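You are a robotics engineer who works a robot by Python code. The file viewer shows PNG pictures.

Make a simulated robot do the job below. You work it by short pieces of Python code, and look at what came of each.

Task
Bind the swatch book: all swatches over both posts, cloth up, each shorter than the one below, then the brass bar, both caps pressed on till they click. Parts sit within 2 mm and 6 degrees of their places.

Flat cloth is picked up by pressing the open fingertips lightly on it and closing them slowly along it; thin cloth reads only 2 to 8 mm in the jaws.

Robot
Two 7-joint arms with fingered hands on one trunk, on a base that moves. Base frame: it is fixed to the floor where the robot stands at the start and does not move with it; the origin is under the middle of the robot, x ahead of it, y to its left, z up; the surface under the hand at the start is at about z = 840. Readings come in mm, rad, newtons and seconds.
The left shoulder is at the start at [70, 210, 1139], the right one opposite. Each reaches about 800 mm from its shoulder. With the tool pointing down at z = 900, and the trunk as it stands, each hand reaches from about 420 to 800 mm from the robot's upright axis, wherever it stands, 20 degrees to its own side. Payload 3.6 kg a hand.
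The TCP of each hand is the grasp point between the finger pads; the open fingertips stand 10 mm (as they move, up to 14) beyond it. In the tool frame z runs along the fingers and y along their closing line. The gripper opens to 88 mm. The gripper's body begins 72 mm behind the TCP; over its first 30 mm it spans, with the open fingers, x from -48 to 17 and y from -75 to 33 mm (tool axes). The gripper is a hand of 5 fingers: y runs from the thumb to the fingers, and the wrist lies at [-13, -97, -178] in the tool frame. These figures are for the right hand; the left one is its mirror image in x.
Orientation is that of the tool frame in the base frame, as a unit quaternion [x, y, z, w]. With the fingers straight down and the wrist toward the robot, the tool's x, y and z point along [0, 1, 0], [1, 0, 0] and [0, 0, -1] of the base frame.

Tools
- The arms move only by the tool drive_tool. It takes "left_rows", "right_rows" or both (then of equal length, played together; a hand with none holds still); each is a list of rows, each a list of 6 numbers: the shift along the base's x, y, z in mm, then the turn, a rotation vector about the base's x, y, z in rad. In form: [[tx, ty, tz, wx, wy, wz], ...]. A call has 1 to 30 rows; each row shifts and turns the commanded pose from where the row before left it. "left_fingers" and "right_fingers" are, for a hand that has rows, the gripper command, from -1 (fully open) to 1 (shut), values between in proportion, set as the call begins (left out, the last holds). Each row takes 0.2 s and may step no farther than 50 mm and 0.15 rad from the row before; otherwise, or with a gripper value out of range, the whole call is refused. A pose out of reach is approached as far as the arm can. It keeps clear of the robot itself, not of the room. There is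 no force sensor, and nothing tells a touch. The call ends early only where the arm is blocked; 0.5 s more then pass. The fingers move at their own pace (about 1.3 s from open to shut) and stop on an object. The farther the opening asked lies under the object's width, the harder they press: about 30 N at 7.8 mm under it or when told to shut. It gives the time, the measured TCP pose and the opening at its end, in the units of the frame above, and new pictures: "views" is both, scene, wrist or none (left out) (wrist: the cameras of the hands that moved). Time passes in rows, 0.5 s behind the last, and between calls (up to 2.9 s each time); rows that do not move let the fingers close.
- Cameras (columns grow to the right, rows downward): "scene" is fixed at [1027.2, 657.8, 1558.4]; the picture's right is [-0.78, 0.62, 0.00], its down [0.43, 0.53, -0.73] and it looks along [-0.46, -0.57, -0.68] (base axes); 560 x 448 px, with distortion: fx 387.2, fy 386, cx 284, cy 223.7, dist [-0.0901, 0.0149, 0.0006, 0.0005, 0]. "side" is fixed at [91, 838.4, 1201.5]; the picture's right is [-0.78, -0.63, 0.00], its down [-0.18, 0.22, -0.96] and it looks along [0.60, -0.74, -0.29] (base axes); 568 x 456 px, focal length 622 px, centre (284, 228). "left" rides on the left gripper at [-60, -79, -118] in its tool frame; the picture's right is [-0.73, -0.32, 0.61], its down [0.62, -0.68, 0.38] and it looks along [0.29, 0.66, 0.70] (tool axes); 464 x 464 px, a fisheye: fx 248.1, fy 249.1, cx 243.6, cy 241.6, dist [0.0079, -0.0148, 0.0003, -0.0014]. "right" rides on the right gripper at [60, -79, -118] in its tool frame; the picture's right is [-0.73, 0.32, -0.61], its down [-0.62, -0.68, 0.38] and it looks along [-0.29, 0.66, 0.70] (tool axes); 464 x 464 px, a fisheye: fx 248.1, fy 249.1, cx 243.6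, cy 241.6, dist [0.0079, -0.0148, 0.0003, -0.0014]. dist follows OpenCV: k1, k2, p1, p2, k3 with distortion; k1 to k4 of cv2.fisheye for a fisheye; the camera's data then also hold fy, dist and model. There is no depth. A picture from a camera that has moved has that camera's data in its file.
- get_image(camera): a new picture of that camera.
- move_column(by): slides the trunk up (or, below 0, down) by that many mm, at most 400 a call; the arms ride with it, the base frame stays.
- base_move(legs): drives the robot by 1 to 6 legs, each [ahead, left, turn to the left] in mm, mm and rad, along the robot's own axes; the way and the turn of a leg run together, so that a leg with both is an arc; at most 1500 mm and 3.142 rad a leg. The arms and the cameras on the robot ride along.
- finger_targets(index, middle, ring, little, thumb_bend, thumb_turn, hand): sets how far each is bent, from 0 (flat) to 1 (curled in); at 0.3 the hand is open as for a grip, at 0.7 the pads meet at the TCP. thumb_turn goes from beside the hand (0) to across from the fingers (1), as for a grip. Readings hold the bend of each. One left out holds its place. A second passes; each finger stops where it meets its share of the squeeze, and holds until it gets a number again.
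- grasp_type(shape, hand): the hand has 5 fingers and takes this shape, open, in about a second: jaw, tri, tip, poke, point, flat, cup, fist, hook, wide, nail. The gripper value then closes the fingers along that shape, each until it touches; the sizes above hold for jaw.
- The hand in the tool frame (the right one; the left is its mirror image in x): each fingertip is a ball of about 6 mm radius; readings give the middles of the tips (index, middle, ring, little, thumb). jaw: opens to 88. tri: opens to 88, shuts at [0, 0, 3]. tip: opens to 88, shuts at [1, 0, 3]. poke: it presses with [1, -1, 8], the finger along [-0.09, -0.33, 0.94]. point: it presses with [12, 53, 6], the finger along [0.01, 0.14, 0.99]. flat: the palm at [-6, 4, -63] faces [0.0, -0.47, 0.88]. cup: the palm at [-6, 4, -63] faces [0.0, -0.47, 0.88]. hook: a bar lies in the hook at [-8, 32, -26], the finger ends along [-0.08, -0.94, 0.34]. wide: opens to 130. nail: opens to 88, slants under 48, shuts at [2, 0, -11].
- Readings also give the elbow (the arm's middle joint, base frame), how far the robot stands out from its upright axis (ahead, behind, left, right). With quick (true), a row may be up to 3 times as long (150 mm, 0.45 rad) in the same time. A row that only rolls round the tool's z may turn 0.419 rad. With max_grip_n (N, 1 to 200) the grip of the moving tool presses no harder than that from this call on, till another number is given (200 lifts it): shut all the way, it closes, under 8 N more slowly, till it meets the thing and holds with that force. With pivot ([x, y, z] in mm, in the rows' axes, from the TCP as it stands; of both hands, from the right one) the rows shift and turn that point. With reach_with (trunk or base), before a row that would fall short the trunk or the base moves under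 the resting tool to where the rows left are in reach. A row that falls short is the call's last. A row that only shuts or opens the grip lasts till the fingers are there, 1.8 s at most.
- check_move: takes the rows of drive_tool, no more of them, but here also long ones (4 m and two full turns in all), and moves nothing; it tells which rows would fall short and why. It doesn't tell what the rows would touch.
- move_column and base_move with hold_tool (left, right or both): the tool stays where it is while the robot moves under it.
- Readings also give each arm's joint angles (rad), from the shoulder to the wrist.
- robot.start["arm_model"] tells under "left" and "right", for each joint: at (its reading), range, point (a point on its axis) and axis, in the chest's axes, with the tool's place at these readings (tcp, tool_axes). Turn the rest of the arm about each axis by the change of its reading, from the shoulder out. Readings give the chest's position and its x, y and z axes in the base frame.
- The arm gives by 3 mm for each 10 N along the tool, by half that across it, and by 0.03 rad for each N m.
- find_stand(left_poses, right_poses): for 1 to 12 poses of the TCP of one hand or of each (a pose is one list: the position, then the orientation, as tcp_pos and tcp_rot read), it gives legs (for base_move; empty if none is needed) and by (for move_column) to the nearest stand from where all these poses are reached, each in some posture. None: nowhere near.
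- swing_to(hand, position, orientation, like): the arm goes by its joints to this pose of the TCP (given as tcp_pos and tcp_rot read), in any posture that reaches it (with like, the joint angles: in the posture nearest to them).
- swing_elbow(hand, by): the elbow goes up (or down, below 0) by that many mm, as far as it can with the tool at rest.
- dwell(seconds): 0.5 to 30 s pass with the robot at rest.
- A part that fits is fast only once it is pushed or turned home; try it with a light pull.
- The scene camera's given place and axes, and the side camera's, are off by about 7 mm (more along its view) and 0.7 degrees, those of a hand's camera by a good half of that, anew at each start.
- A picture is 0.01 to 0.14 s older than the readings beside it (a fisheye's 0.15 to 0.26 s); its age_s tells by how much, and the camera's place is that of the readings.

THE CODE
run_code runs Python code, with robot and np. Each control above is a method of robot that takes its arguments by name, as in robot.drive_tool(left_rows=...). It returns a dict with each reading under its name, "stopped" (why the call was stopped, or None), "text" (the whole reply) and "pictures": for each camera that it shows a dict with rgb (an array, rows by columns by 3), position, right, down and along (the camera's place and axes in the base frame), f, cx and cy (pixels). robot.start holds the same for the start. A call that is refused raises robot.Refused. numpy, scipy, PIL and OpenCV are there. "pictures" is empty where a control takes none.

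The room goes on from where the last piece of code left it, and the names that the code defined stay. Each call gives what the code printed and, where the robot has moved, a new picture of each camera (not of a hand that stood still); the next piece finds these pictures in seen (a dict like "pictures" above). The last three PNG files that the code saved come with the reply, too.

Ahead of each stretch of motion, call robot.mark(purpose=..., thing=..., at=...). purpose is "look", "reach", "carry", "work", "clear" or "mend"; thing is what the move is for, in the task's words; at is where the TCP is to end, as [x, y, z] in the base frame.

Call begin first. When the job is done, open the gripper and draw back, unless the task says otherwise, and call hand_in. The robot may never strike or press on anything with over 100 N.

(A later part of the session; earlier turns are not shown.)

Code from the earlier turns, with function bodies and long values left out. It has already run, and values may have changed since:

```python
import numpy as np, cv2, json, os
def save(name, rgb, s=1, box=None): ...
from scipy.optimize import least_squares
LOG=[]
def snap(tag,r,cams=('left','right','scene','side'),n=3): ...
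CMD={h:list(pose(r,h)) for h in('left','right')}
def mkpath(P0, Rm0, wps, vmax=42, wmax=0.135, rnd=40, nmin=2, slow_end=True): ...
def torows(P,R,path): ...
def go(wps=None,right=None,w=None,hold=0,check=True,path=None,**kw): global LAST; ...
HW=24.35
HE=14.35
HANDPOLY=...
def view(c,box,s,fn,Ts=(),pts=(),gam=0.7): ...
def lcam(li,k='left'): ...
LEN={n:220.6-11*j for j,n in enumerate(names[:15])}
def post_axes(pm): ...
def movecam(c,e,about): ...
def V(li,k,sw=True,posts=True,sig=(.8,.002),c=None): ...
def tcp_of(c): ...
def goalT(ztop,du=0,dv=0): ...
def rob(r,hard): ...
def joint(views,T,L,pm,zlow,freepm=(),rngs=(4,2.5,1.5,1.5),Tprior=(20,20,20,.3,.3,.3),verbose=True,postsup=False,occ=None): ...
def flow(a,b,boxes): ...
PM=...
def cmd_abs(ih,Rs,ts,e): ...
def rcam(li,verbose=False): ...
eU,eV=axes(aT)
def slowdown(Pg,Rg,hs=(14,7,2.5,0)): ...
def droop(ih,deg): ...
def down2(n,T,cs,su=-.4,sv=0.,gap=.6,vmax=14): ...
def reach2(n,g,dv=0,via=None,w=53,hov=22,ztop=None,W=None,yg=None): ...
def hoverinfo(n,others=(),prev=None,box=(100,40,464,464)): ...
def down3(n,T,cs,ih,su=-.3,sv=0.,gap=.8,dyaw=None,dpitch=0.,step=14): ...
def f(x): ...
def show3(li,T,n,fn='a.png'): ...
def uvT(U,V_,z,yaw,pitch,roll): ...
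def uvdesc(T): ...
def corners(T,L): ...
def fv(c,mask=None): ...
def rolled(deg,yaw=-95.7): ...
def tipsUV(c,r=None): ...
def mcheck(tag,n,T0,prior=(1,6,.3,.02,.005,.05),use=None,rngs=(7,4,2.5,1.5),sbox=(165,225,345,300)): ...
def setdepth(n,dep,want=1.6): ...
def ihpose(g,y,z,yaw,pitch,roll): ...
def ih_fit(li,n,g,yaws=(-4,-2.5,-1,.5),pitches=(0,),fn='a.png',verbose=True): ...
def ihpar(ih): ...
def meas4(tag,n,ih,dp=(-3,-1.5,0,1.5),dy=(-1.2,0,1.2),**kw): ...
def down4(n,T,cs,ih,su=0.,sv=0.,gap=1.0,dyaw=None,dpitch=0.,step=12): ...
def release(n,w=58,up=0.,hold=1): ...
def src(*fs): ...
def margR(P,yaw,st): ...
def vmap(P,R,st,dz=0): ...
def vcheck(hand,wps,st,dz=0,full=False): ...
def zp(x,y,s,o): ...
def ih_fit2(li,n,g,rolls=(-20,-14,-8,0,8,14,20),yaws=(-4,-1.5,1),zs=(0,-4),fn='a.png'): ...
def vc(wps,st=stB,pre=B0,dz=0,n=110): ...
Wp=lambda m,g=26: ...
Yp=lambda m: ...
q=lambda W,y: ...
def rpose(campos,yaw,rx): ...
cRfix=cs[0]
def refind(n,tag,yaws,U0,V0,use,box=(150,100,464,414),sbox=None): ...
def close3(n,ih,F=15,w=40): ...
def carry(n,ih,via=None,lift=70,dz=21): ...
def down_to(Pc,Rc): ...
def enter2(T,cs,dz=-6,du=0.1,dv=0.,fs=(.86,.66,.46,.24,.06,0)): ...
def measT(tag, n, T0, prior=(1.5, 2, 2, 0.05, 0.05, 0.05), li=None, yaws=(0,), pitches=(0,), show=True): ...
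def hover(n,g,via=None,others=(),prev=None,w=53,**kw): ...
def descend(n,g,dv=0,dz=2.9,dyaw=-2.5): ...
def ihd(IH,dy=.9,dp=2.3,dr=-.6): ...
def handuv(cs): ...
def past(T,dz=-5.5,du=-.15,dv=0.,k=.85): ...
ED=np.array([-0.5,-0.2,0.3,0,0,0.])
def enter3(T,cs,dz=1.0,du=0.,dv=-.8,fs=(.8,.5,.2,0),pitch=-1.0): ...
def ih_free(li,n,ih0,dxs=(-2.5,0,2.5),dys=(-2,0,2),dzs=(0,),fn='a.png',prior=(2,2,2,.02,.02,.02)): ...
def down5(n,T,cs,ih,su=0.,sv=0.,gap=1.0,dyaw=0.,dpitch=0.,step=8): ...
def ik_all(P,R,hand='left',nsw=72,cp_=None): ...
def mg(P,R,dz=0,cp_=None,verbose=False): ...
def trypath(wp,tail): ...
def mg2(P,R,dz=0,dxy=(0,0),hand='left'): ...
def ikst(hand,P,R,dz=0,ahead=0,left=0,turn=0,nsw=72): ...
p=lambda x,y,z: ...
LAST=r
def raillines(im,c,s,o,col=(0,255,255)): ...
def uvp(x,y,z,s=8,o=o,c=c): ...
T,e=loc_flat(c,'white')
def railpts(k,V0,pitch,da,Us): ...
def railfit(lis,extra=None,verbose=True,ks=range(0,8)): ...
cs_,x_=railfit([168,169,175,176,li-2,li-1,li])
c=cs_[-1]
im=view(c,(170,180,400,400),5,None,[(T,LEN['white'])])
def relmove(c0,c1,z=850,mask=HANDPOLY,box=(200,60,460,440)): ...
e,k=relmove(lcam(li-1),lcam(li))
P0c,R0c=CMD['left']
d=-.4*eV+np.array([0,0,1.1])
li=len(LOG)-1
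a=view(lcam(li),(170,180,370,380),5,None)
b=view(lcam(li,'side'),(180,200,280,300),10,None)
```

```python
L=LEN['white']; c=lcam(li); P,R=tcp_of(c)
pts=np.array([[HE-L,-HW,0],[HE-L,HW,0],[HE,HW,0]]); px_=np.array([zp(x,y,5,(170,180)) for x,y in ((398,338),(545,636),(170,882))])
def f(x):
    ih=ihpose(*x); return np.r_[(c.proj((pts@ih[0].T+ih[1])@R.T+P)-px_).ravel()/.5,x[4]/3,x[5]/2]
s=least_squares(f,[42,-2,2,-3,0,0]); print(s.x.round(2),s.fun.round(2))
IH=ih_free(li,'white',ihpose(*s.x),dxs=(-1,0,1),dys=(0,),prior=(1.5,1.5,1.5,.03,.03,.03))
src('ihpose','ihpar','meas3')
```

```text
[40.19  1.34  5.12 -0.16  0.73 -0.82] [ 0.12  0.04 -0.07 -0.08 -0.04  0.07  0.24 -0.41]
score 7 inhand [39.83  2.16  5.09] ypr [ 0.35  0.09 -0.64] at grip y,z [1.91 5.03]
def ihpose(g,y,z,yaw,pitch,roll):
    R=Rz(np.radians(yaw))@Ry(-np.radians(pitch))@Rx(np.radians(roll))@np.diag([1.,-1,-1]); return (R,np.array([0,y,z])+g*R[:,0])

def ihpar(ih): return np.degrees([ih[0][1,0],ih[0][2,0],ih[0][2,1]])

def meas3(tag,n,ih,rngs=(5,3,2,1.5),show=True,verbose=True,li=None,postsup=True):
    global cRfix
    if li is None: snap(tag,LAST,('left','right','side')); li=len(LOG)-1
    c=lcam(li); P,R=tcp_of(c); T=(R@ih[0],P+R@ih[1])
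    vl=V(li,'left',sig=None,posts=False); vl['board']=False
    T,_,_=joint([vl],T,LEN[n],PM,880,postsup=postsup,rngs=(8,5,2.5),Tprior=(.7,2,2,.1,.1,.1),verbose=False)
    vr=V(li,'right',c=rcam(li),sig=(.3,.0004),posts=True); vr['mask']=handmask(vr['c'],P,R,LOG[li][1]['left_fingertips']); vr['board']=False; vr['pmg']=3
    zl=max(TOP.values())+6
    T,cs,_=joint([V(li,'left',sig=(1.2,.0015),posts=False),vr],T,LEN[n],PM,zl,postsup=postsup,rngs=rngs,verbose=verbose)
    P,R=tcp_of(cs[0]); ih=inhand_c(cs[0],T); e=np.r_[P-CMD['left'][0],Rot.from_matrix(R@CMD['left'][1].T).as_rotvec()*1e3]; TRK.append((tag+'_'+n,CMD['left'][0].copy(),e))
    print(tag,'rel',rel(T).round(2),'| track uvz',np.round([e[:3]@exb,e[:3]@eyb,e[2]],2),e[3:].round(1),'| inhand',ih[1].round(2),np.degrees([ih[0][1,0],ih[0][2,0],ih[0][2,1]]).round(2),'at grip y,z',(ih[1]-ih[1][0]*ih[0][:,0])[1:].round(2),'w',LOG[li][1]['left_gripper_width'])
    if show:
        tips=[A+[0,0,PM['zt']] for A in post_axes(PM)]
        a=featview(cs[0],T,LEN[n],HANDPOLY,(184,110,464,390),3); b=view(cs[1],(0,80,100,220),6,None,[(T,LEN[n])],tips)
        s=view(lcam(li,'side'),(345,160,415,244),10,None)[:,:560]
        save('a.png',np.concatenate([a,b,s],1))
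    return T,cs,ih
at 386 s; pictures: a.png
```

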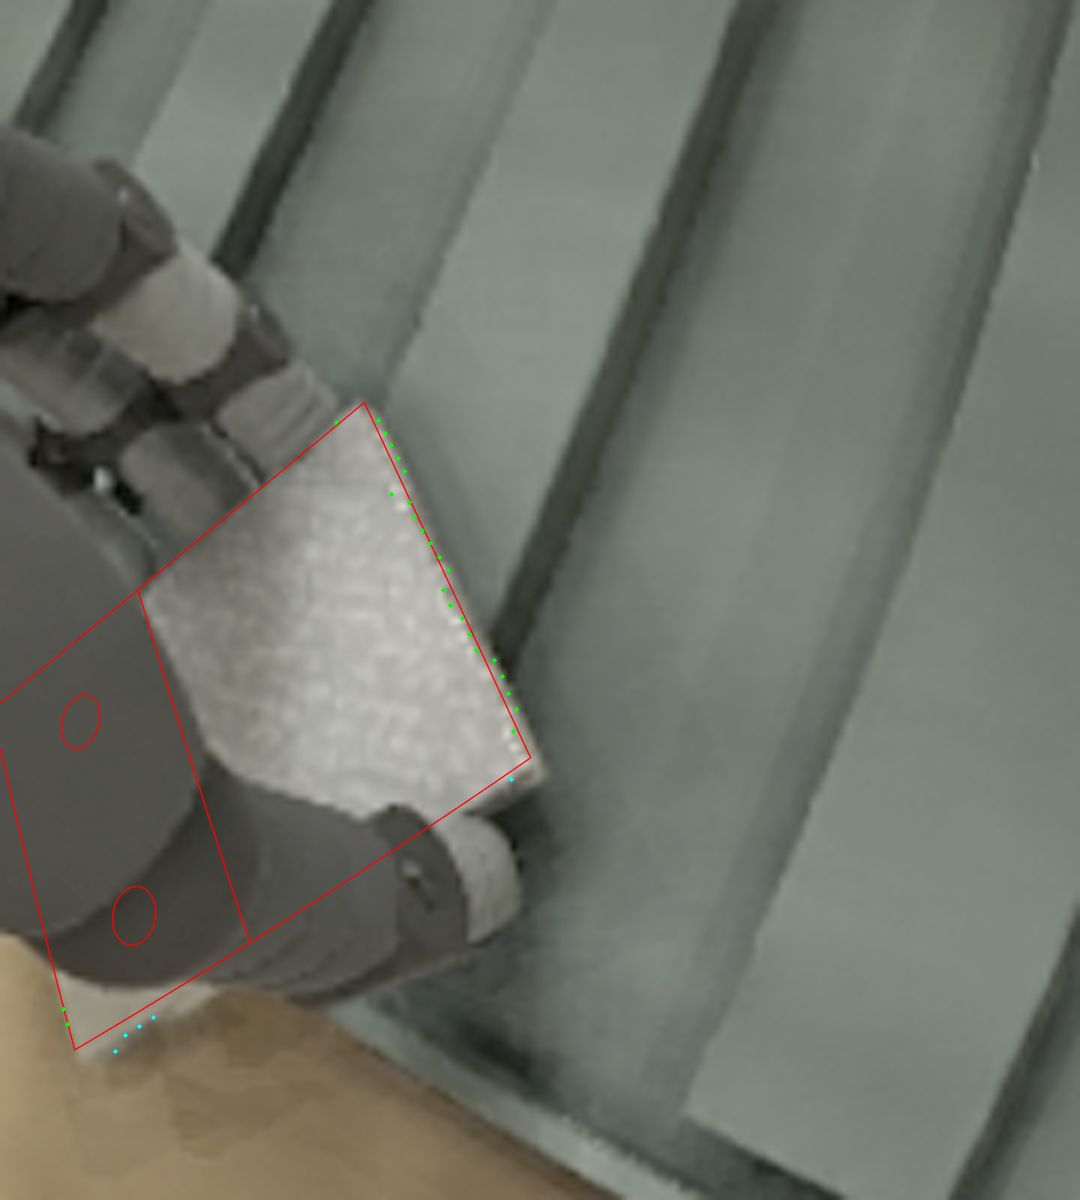

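```python
cs_,x_=railfit([168,169,175,176,li-3,li-2,li-1,li]); c=cs_[-1]
e,k=relmove(lcam(li-1),lcam(li)); print('moved U,V,z',np.round([e[:3]@eU,e[:3]@eV,e[2]],2))
view(lcam(li),(190,235,295,365),11,'a.png',gam=.8);
```

```text
rail left edge V0,pitch,da [32.896 65.282  0.002] [0.54 0.13 0.  ] [(0, 1, 39), (1, 1, 38), (2, 4, 13), (3, 4, 9), (4, 1, 18), (4, 2, 24), (4, 3, 23), (5, 1, 32), (5, 2, 35), (5, 3, 35), (5, 4, 12), (6, 1, 32), (6, 2, 36), (6, 3, 36), (6, 4, 14), (7, 1, 32), (7, 2, 36), (7, 3, 36), (7, 4, 15)]
hover_teal shift [-0.04  0.11 -0.05] [0.72 0.5  0.73] TCP U,V,z [740.84  85.17 879.61]
at_teal shift [ 0.06 -0.97  0.63] [0.68 0.5  0.71] TCP U,V,z [740.8   79.37 859.34]
hover_green shift [ 0.09  0.42 -0.11] [0.72 0.41 0.78] TCP U,V,z [515.51 413.27 877.14]
at_green shift [-0.1  -1.17  0.32] [0.75 0.41 0.78] TCP U,V,z [514.88 412.12 858.17]
hover_white shift [-0.11  0.72 -0.43] [0.68 0.41 0.66] TCP U,V,z [770.15 216.45 887.15]
at_white shift [0.79 0.57 0.63] [0.6  0.34 0.46] TCP U,V,z [774.35 213.5  861.59]
at_white2 shift [-1.48  0.38 -1.11] [0.59 0.34 0.44] TCP U,V,z [771.38 213.65 860.35]
grip_white shift [ 0.48 -0.02  0.69] [0.59 0.34 0.45] TCP U,V,z [774.28 215.06 860.09]
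moved U,V,z [-0.33  1.22 -0.64]
at 386 s; pictures: a.png
```

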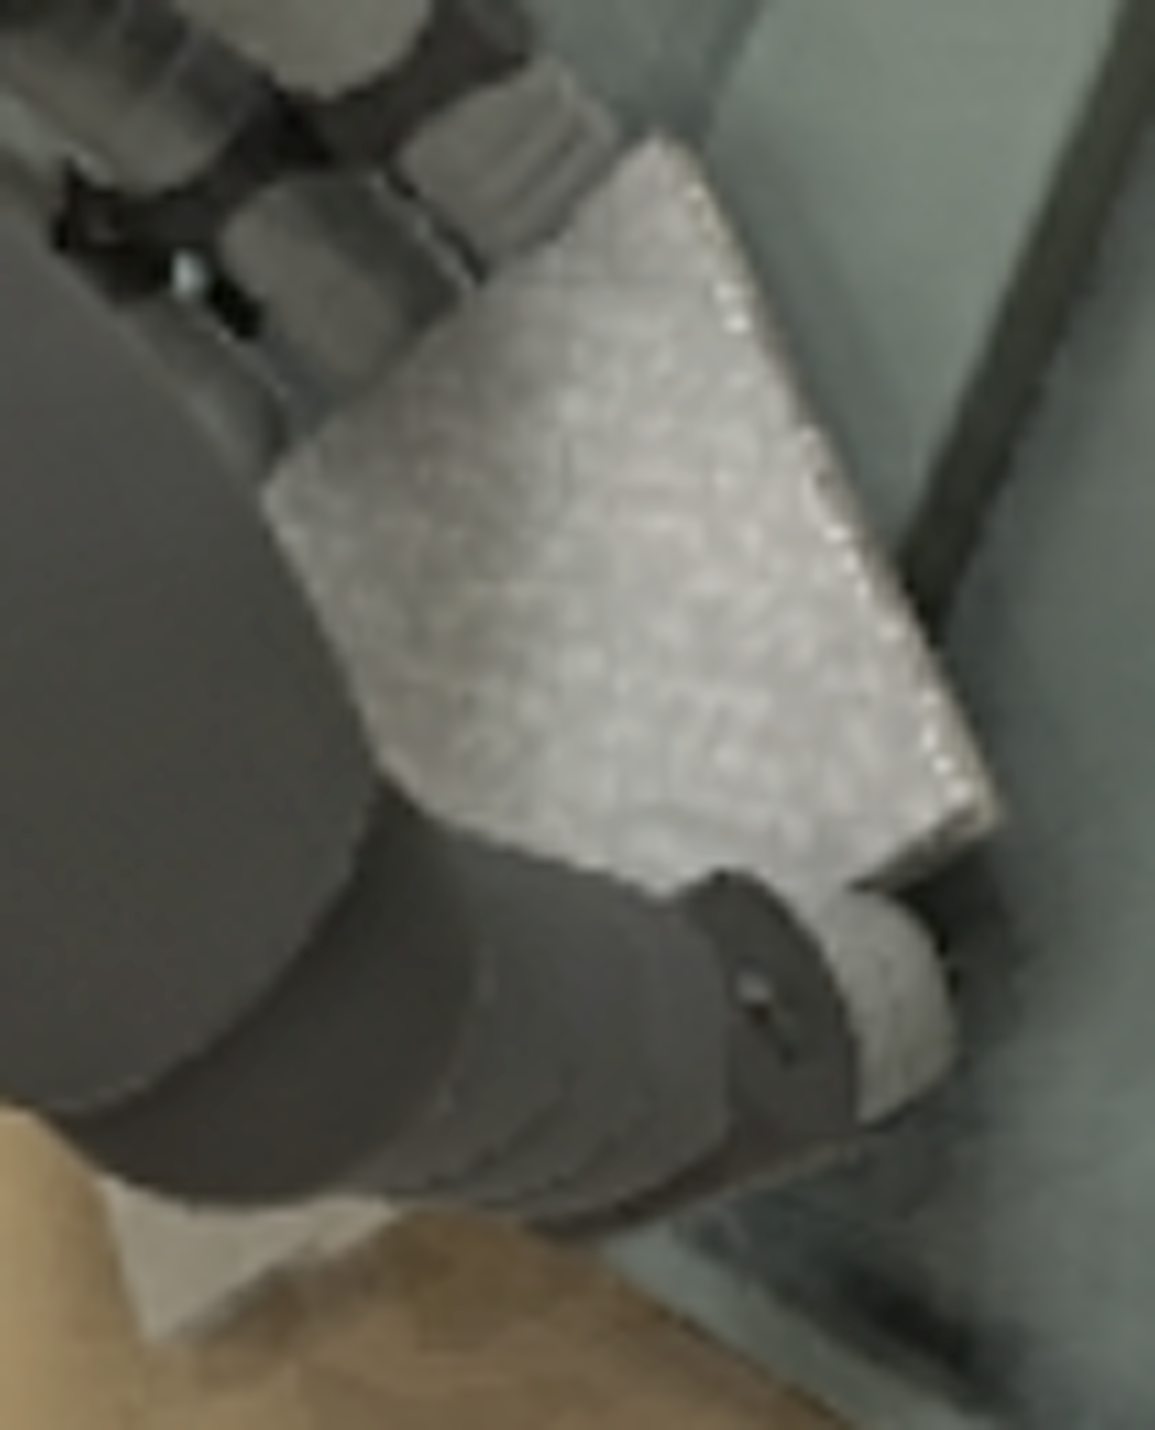

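```python
L=LEN['white']
EDG={'far':([HE,-HW,0],[HE-L,-HW,0]),'near':([HE,HW,0],[HE-L,HW,0]),'tail':([HE-L,HW,0],[HE-L,-HW,0]),'head':([HE,HW,0],[HE,-HW,0]),
     'nearb':([HE,HW,-3.3],[HE-L,HW,-3.3]),'tailb':([HE-L,HW,-3.3],[HE-L,-HW,-3.3]),'farb':([HE,-HW,-3.3],[HE-L,-HW,-3.3]),'seam':([-HE,HW,0],[-HE,-HW,0])}
def edge_res(c,T,obs,E=None):
    E=E or EDG; out=[]
    for k,p in obs:
        a,b=map(np.array,E[k]); t=np.linspace(-.1,1.1,25)[:,None]; uv=c.proj((a+(b-a)*t)@T[0].T+T[1])
        j=np.argmin(np.linalg.norm((uv[1:]+uv[:-1])/2-p,axis=1)); d=uv[j+1]-uv[j]; d/=np.linalg.norm(d); out.append(d[0]*(p-uv[j])[1]-d[1]*(p-uv[j])[0])
    return np.array(out)
def Z(s,o,**kw): return [(k,zp(x,y,s,o)) for k,v in kw.items() for x,y in v]
obsW=Z(11,(190,235),far=[(655,133),(266,486),(480,288)],tail=[(657,135),(963,800)],tailb=[(692,160),(997,820)],near=[(963,800),(855,882),(392,1212),(150,1338)],head=[(105,1185),(146,1338)],nearb=[(995,826),(900,885)])
c=lcam(li); P,R=tcp_of(c)
for pr in (1,3):
    f=lambda x:np.r_[edge_res(c,(R@ihpose(*x)[0],P+R@ihpose(*x)[1]),obsW)/.5,(x[1]-.1)/.5/pr,(x[2]-3)/.8/pr,x[4]/1.5/pr,(x[5]+.6)/1./pr]
    s=least_squares(f,[42,0,3,-1,0,0]); print(s.x.round(2),(s.fun[:-4]*.5).round(1),np.sqrt(np.diag(np.linalg.inv(s.jac.T@s.jac))).round(2))
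    if pr==1: xW=s.x
IH=ihpose(*xW); Tw=(R@IH[0],P+R@IH[1]); print(uvdesc(Tw))
a=view(c,(190,235,295,365),8,None,[(Tw,L)],gam=.8); b=view(lcam(li,'side'),(195,235,260,300),16,None,[(Tw,L)]); save('a.png',np.concatenate([a,b],1))
```

```text
[39.7  -0.1   2.97  0.37  2.39  0.34] [-0.3  0.5 -0.2  0.3 -0.   0.2 -0.4 -0.6 -0.2  1.3 -0.7 -0.1 -0.1  0.5 -0.1] [0.28 0.28 0.48 0.3  0.44 0.46]
[39.32 -0.56  2.21  0.44  2.94  0.84] [-0.2  0.3 -0.2  0.1  0.2 -0.  -0.2 -0.5 -0.2  1.2 -0.9 -0.1  0.   0.5 -0.1] [0.41 0.45 0.77 0.31 0.55 0.55]
[805.79 191.58 854.8  -36.41  -2.35   0.47]
at 386 s; pictures: a.png
```

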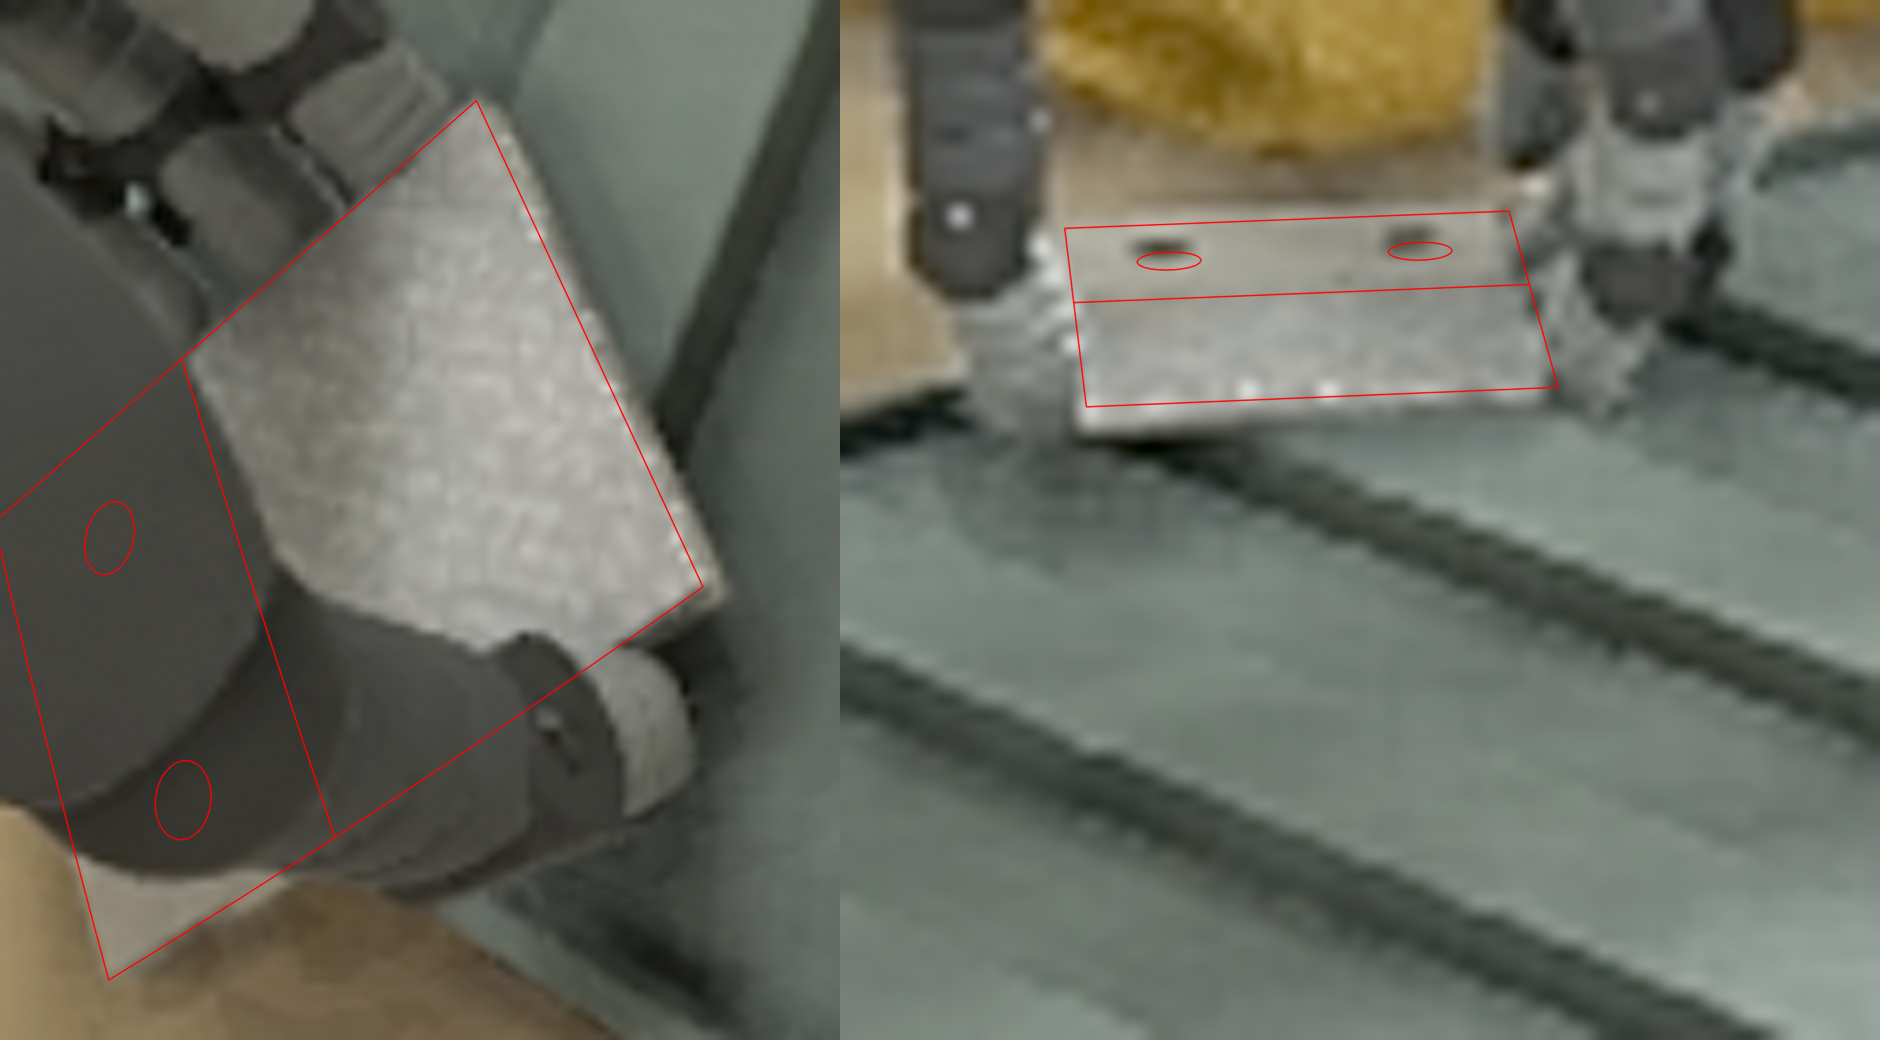

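```python
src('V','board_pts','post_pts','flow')
iw=[i for i,l in enumerate(LOG) if l[0]=='hover_white'][0]
def rshift(i0,i1,c0):
    # right camera of picture i1 from that of i0, by tracking table, board and stack points
    g0,g1=[cv2.cvtColor(np.asarray(LOG[i][2]['right']['rgb']).astype(np.uint8),cv2.COLOR_RGB2GRAY) for i in (i0,i1)]
    return g0,g1
a=view(rcam(175),(0,60,200,340),4,None,[(goalT(906.9),LEN['teal'])],[A+[0,0,PM['zt']] for A in post_axes(PM)]); b=view(rcam(iw),(0,60,200,340),4,None,[(goalT(910.5),LEN['green'])],[A+[0,0,PM['zt']] for A in post_axes(PM)])
save('a.png',np.concatenate([a,b],1)); print(LOG[175][1]['right_tcp_pos'],LOG[175][1]['right_tcp_rot'],LOG[iw][1]['right_tcp_pos'],LOG[iw][1]['right_tcp_rot'])
```

```text
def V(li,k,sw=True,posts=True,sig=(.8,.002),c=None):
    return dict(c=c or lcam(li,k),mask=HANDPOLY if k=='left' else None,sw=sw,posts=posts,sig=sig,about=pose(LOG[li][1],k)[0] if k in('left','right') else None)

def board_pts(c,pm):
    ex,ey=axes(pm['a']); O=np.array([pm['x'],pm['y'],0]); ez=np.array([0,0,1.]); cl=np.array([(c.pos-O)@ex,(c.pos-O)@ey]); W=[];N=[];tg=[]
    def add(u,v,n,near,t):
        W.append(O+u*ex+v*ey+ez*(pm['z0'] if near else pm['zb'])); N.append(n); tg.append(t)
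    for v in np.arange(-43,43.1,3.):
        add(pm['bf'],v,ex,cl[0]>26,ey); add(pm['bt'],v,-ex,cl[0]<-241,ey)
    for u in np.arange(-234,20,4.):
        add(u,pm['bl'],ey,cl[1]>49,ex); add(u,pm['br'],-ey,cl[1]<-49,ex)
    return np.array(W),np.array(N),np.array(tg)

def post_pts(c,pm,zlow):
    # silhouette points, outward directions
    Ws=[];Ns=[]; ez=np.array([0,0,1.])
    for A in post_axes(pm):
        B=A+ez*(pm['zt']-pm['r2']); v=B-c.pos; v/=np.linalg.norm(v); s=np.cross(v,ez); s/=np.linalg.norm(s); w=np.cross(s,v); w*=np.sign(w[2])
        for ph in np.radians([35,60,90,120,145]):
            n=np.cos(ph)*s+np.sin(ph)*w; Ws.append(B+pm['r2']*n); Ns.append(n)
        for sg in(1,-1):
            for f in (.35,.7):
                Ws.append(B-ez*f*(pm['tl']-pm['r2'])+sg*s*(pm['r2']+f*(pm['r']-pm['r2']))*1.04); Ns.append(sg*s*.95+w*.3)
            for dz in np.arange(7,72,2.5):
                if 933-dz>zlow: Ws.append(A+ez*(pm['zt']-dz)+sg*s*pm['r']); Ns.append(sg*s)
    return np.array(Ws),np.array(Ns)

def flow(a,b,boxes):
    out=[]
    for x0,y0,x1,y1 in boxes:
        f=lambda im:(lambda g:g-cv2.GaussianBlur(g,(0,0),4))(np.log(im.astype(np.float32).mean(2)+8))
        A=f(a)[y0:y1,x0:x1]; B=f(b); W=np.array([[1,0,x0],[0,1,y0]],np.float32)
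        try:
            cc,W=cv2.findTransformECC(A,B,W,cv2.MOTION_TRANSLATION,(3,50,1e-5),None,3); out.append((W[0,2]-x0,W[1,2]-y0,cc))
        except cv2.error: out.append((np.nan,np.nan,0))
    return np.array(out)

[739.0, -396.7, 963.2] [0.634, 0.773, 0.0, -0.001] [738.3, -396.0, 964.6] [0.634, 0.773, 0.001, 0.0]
at 386 s; pictures: a.png
```

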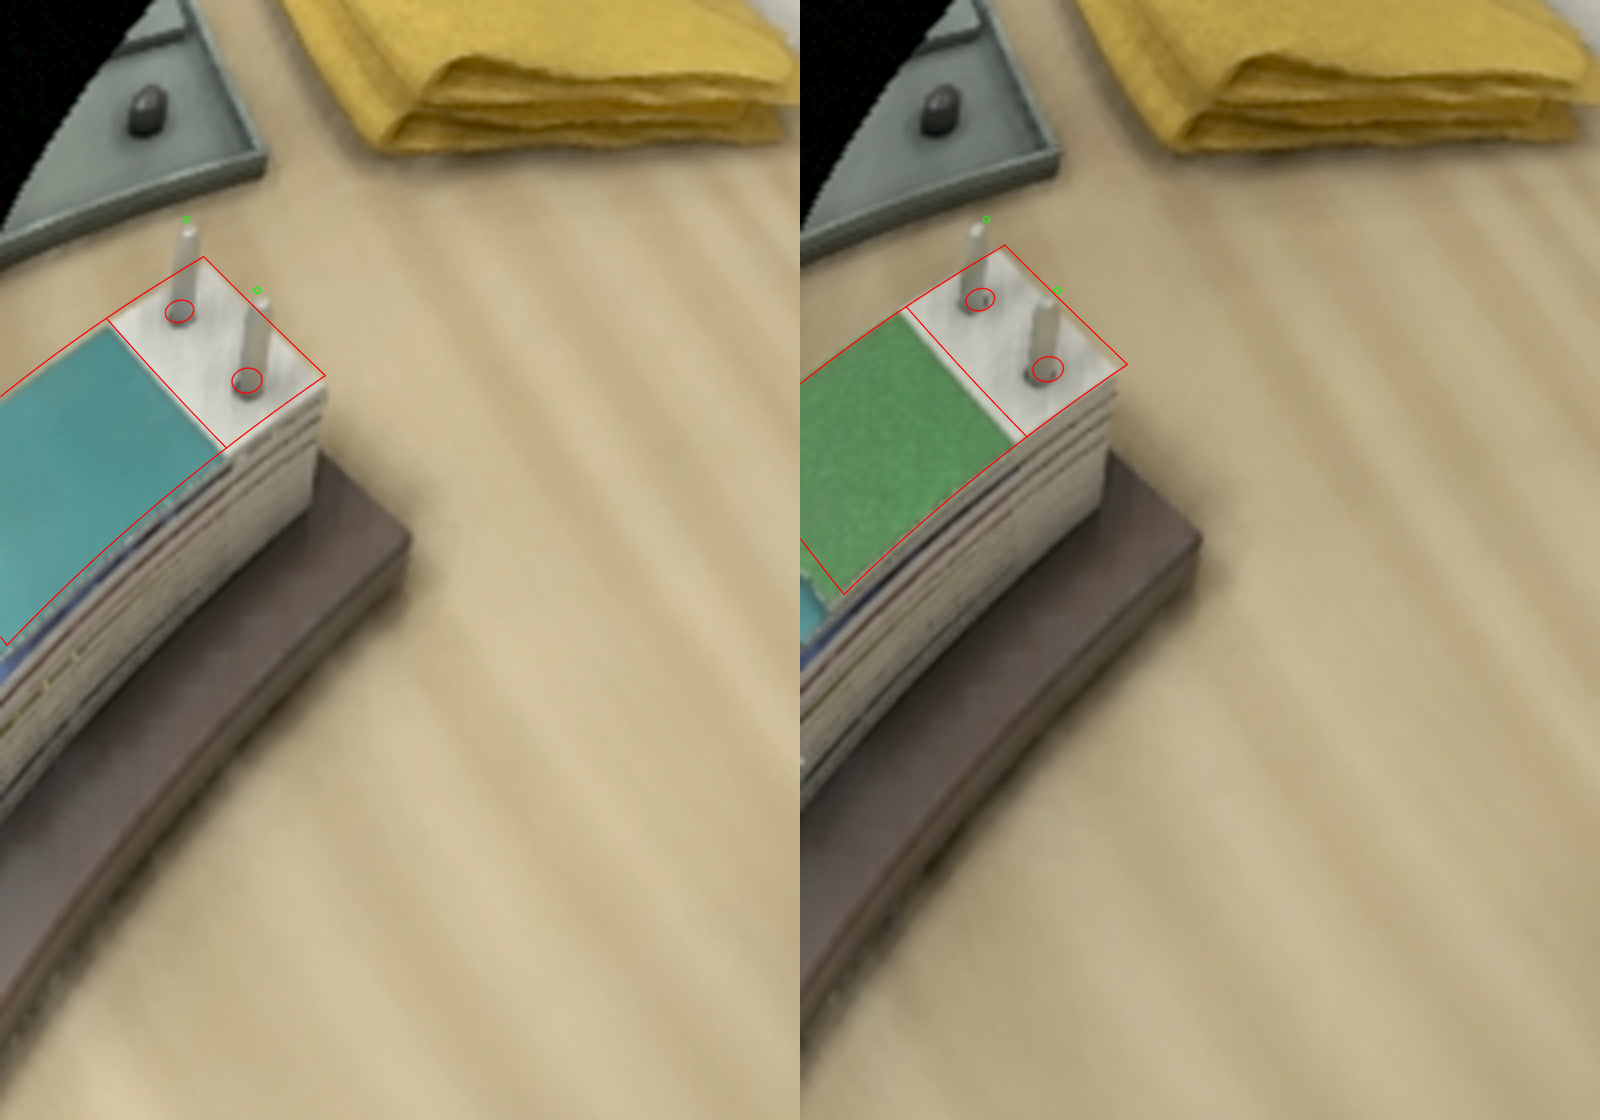

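```python
n='white'
IH=ihpose(39.4,-.1,3.0,-.2,.8,-.2)
IHd=ihpose(39.6,-.1,2.6,-.6,3.5,-1.)
Pg,Rg=cmd_abs(IHd,*goalT(PM['zt']+13),ED); P0c,R0c=CMD['left']
wp=[(P0c+[-2,0,50],R0c),(Pg+[0,0,42],Rg),(Pg+[0,0,22],Rg)]
path=[(P0c+[0,0,7],R0c)]+mkpath(P0c+[0,0,7],R0c,wp,vmax=44,wmax=0.125,rnd=32)+slowdown(Pg,Rg)
print(len(path),Pg); t=robot.check_move(left_rows=torows(*CMD['left'],path)[:30])['text'].split('\n')[0]; print(t)
assert t.startswith('every')
robot.mark(purpose='carry',thing='white swatch onto the posts',at=[float(Pg[0]),float(Pg[1]),921.])
go(path=path,hold=1); print(LAST['left_joint angles'])
snap('high',LAST,('left','right','side')); li=len(LOG)-1
a=view(lcam(li),(190,215,320,365),6,None); b=view(rcam(li),(0,70,110,220),6,None); s=view(lcam(li,'side'),(345,150,415,240),10,None)[:,:560]
save('a.png',np.concatenate([a,b,s],1)); save('b.png',np.concatenate([LOG[178][2]['right']['rgb'],LOG[li][2]['right']['rgb']],1),2)
```

```text
17 [ 688.089 -228.38   948.691]
every row is in reach
t=391.0 left pos [ 686.3 -227.7  948.9] cmd [ 688.09 -228.38  948.69] yaw -79.99/-80.06 zaxis [0.054 0.027] w 41.8 stopped None
[1.422, 0.288, -2.007, 1.656, 0.915, -0.569, 0.628]
at 391 s; pictures: scene, left, side, a.png, b.png
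```

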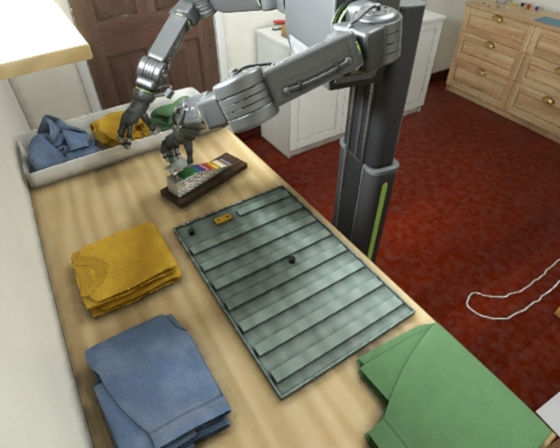

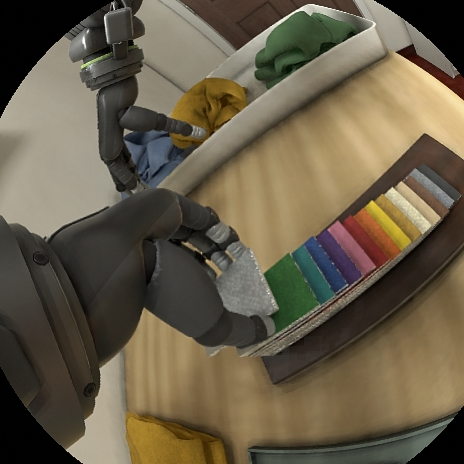

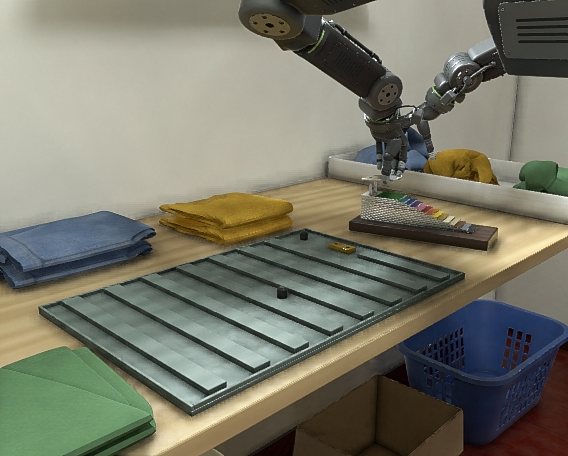

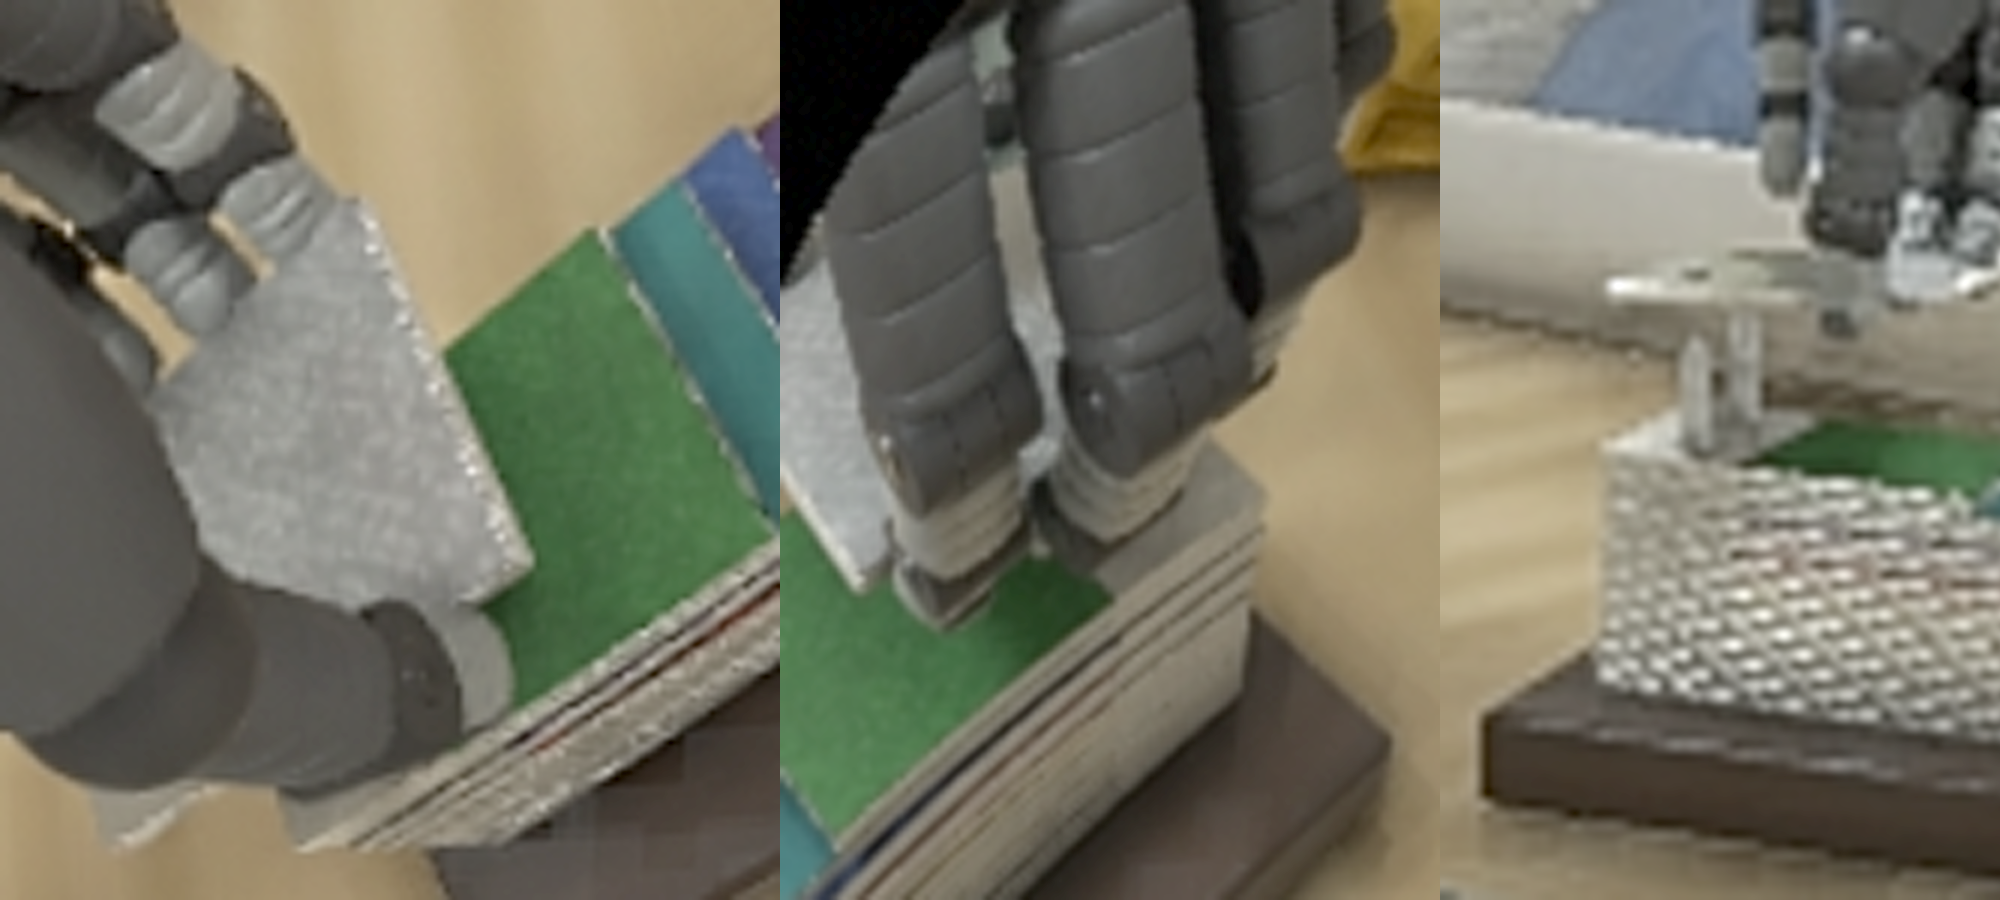

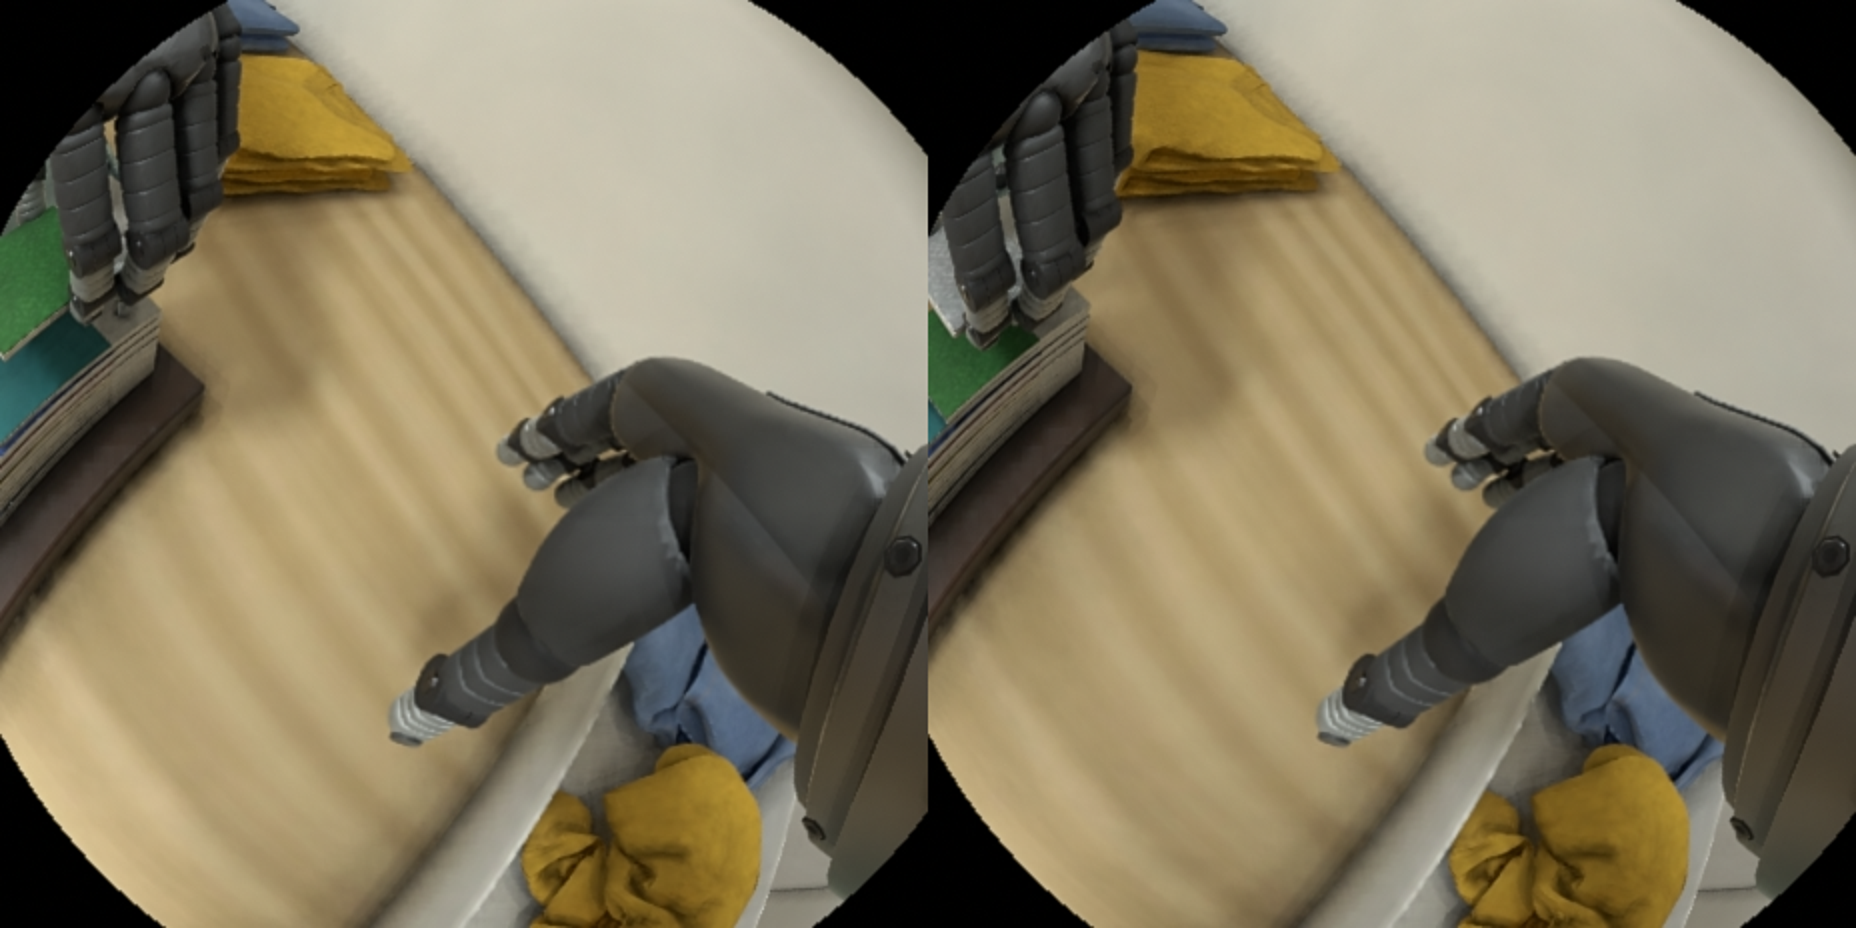

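```python
cRold=cRfix.copy()
RP=[((72,165,112,215),850),((62,150,86,190),885),((150,60,215,105),865),((112,10,160,35),870),((262,385,330,450),890),((325,330,365,375),885),((20,225,70,290),850),((5,195,45,235),885)]
def rreg(li,ref=178,c0=None,patches=RP,verbose=True):
    c0=c0 or cRold; fl=flow(LOG[ref][2]['right']['rgb'],LOG[li][2]['right']['rgb'],[b for b,z in patches])
    p=np.array([[(b[0]+b[2])/2,(b[1]+b[3])/2] for b,z in patches]); Wd=np.array([c0.atz(q_[None],z)[0] for q_,(b,z) in zip(p,patches)]); k=fl[:,2]>.75
    sg=np.array([.15,.2,.25,.3,.25,.3,.6,.6])[:len(patches)]
    s=least_squares(lambda e:np.r_[rob(((movecam(c0,e,c0.pos).proj(Wd)-p-fl[:,:2])/sg[:,None])[k].ravel(),True),e/[2,2,2,.004,.004,.004]],np.zeros(6),x_scale=[1,1,1,.005,.005,.005])
    c=movecam(c0,s.x,c0.pos)
    if verbose: print(fl.round(2).tolist()); print(s.x[:3].round(2),(s.x[3:]*1e3).round(1),(c.proj(Wd)-p-fl[:,:2]).round(2).tolist())
    return c
cRfix=rreg(li)
vl=V(li,'left',sig=(1.2,.0015),posts=False,sw=False)
_,cs,_=joint([vl],None,L,PM,900,rngs=(4,2.5,1.5),occ=None); cl=cs[0]; handuv(cs)
a=view(cl,(195,235,290,365),10,None,gam=.8); b=view(rcam(li),(0,90,70,220),10,None,gam=.8); save('a.png',np.concatenate([a,b],1))
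view(lcam(li,'side'),(355,165,415,205),25,'b.png',pts=[A+[0,0,PM['zt']] for A in post_axes(PM)],gam=1);
```

```text
[[-0.29, 0.3, 0.98], [-0.22, 0.48, 0.81], [-0.05, 0.14, 0.99], [-0.43, 0.09, 0.78], [-0.08, 0.34, 0.98], [-0.03, 0.23, 0.99], [-0.2, 0.36, 0.98], [0.46, -0.19, 0.93]]
[0.34 0.07 0.11] [ 0.3 -0.1 -0.1] [[0.06, 0.03], [-0.06, -0.12], [-0.11, 0.01], [0.26, 0.03], [-0.0, -0.04], [-0.01, -0.01], [0.0, 0.05], [-0.72, 0.64]]
  view 0 shift [ 1.56 -0.58  0.71] [-0.7  0.3  1.2]  posts  board (98, 0.08)
  sigma [20. 20. 20.] [17.19 17.19 17.19] {}
hand uvz vision [-38.     1.42 951.02] reading-vision [-2.87 -0.47 -2.12]
at 391 s; pictures: a.png, b.png
```

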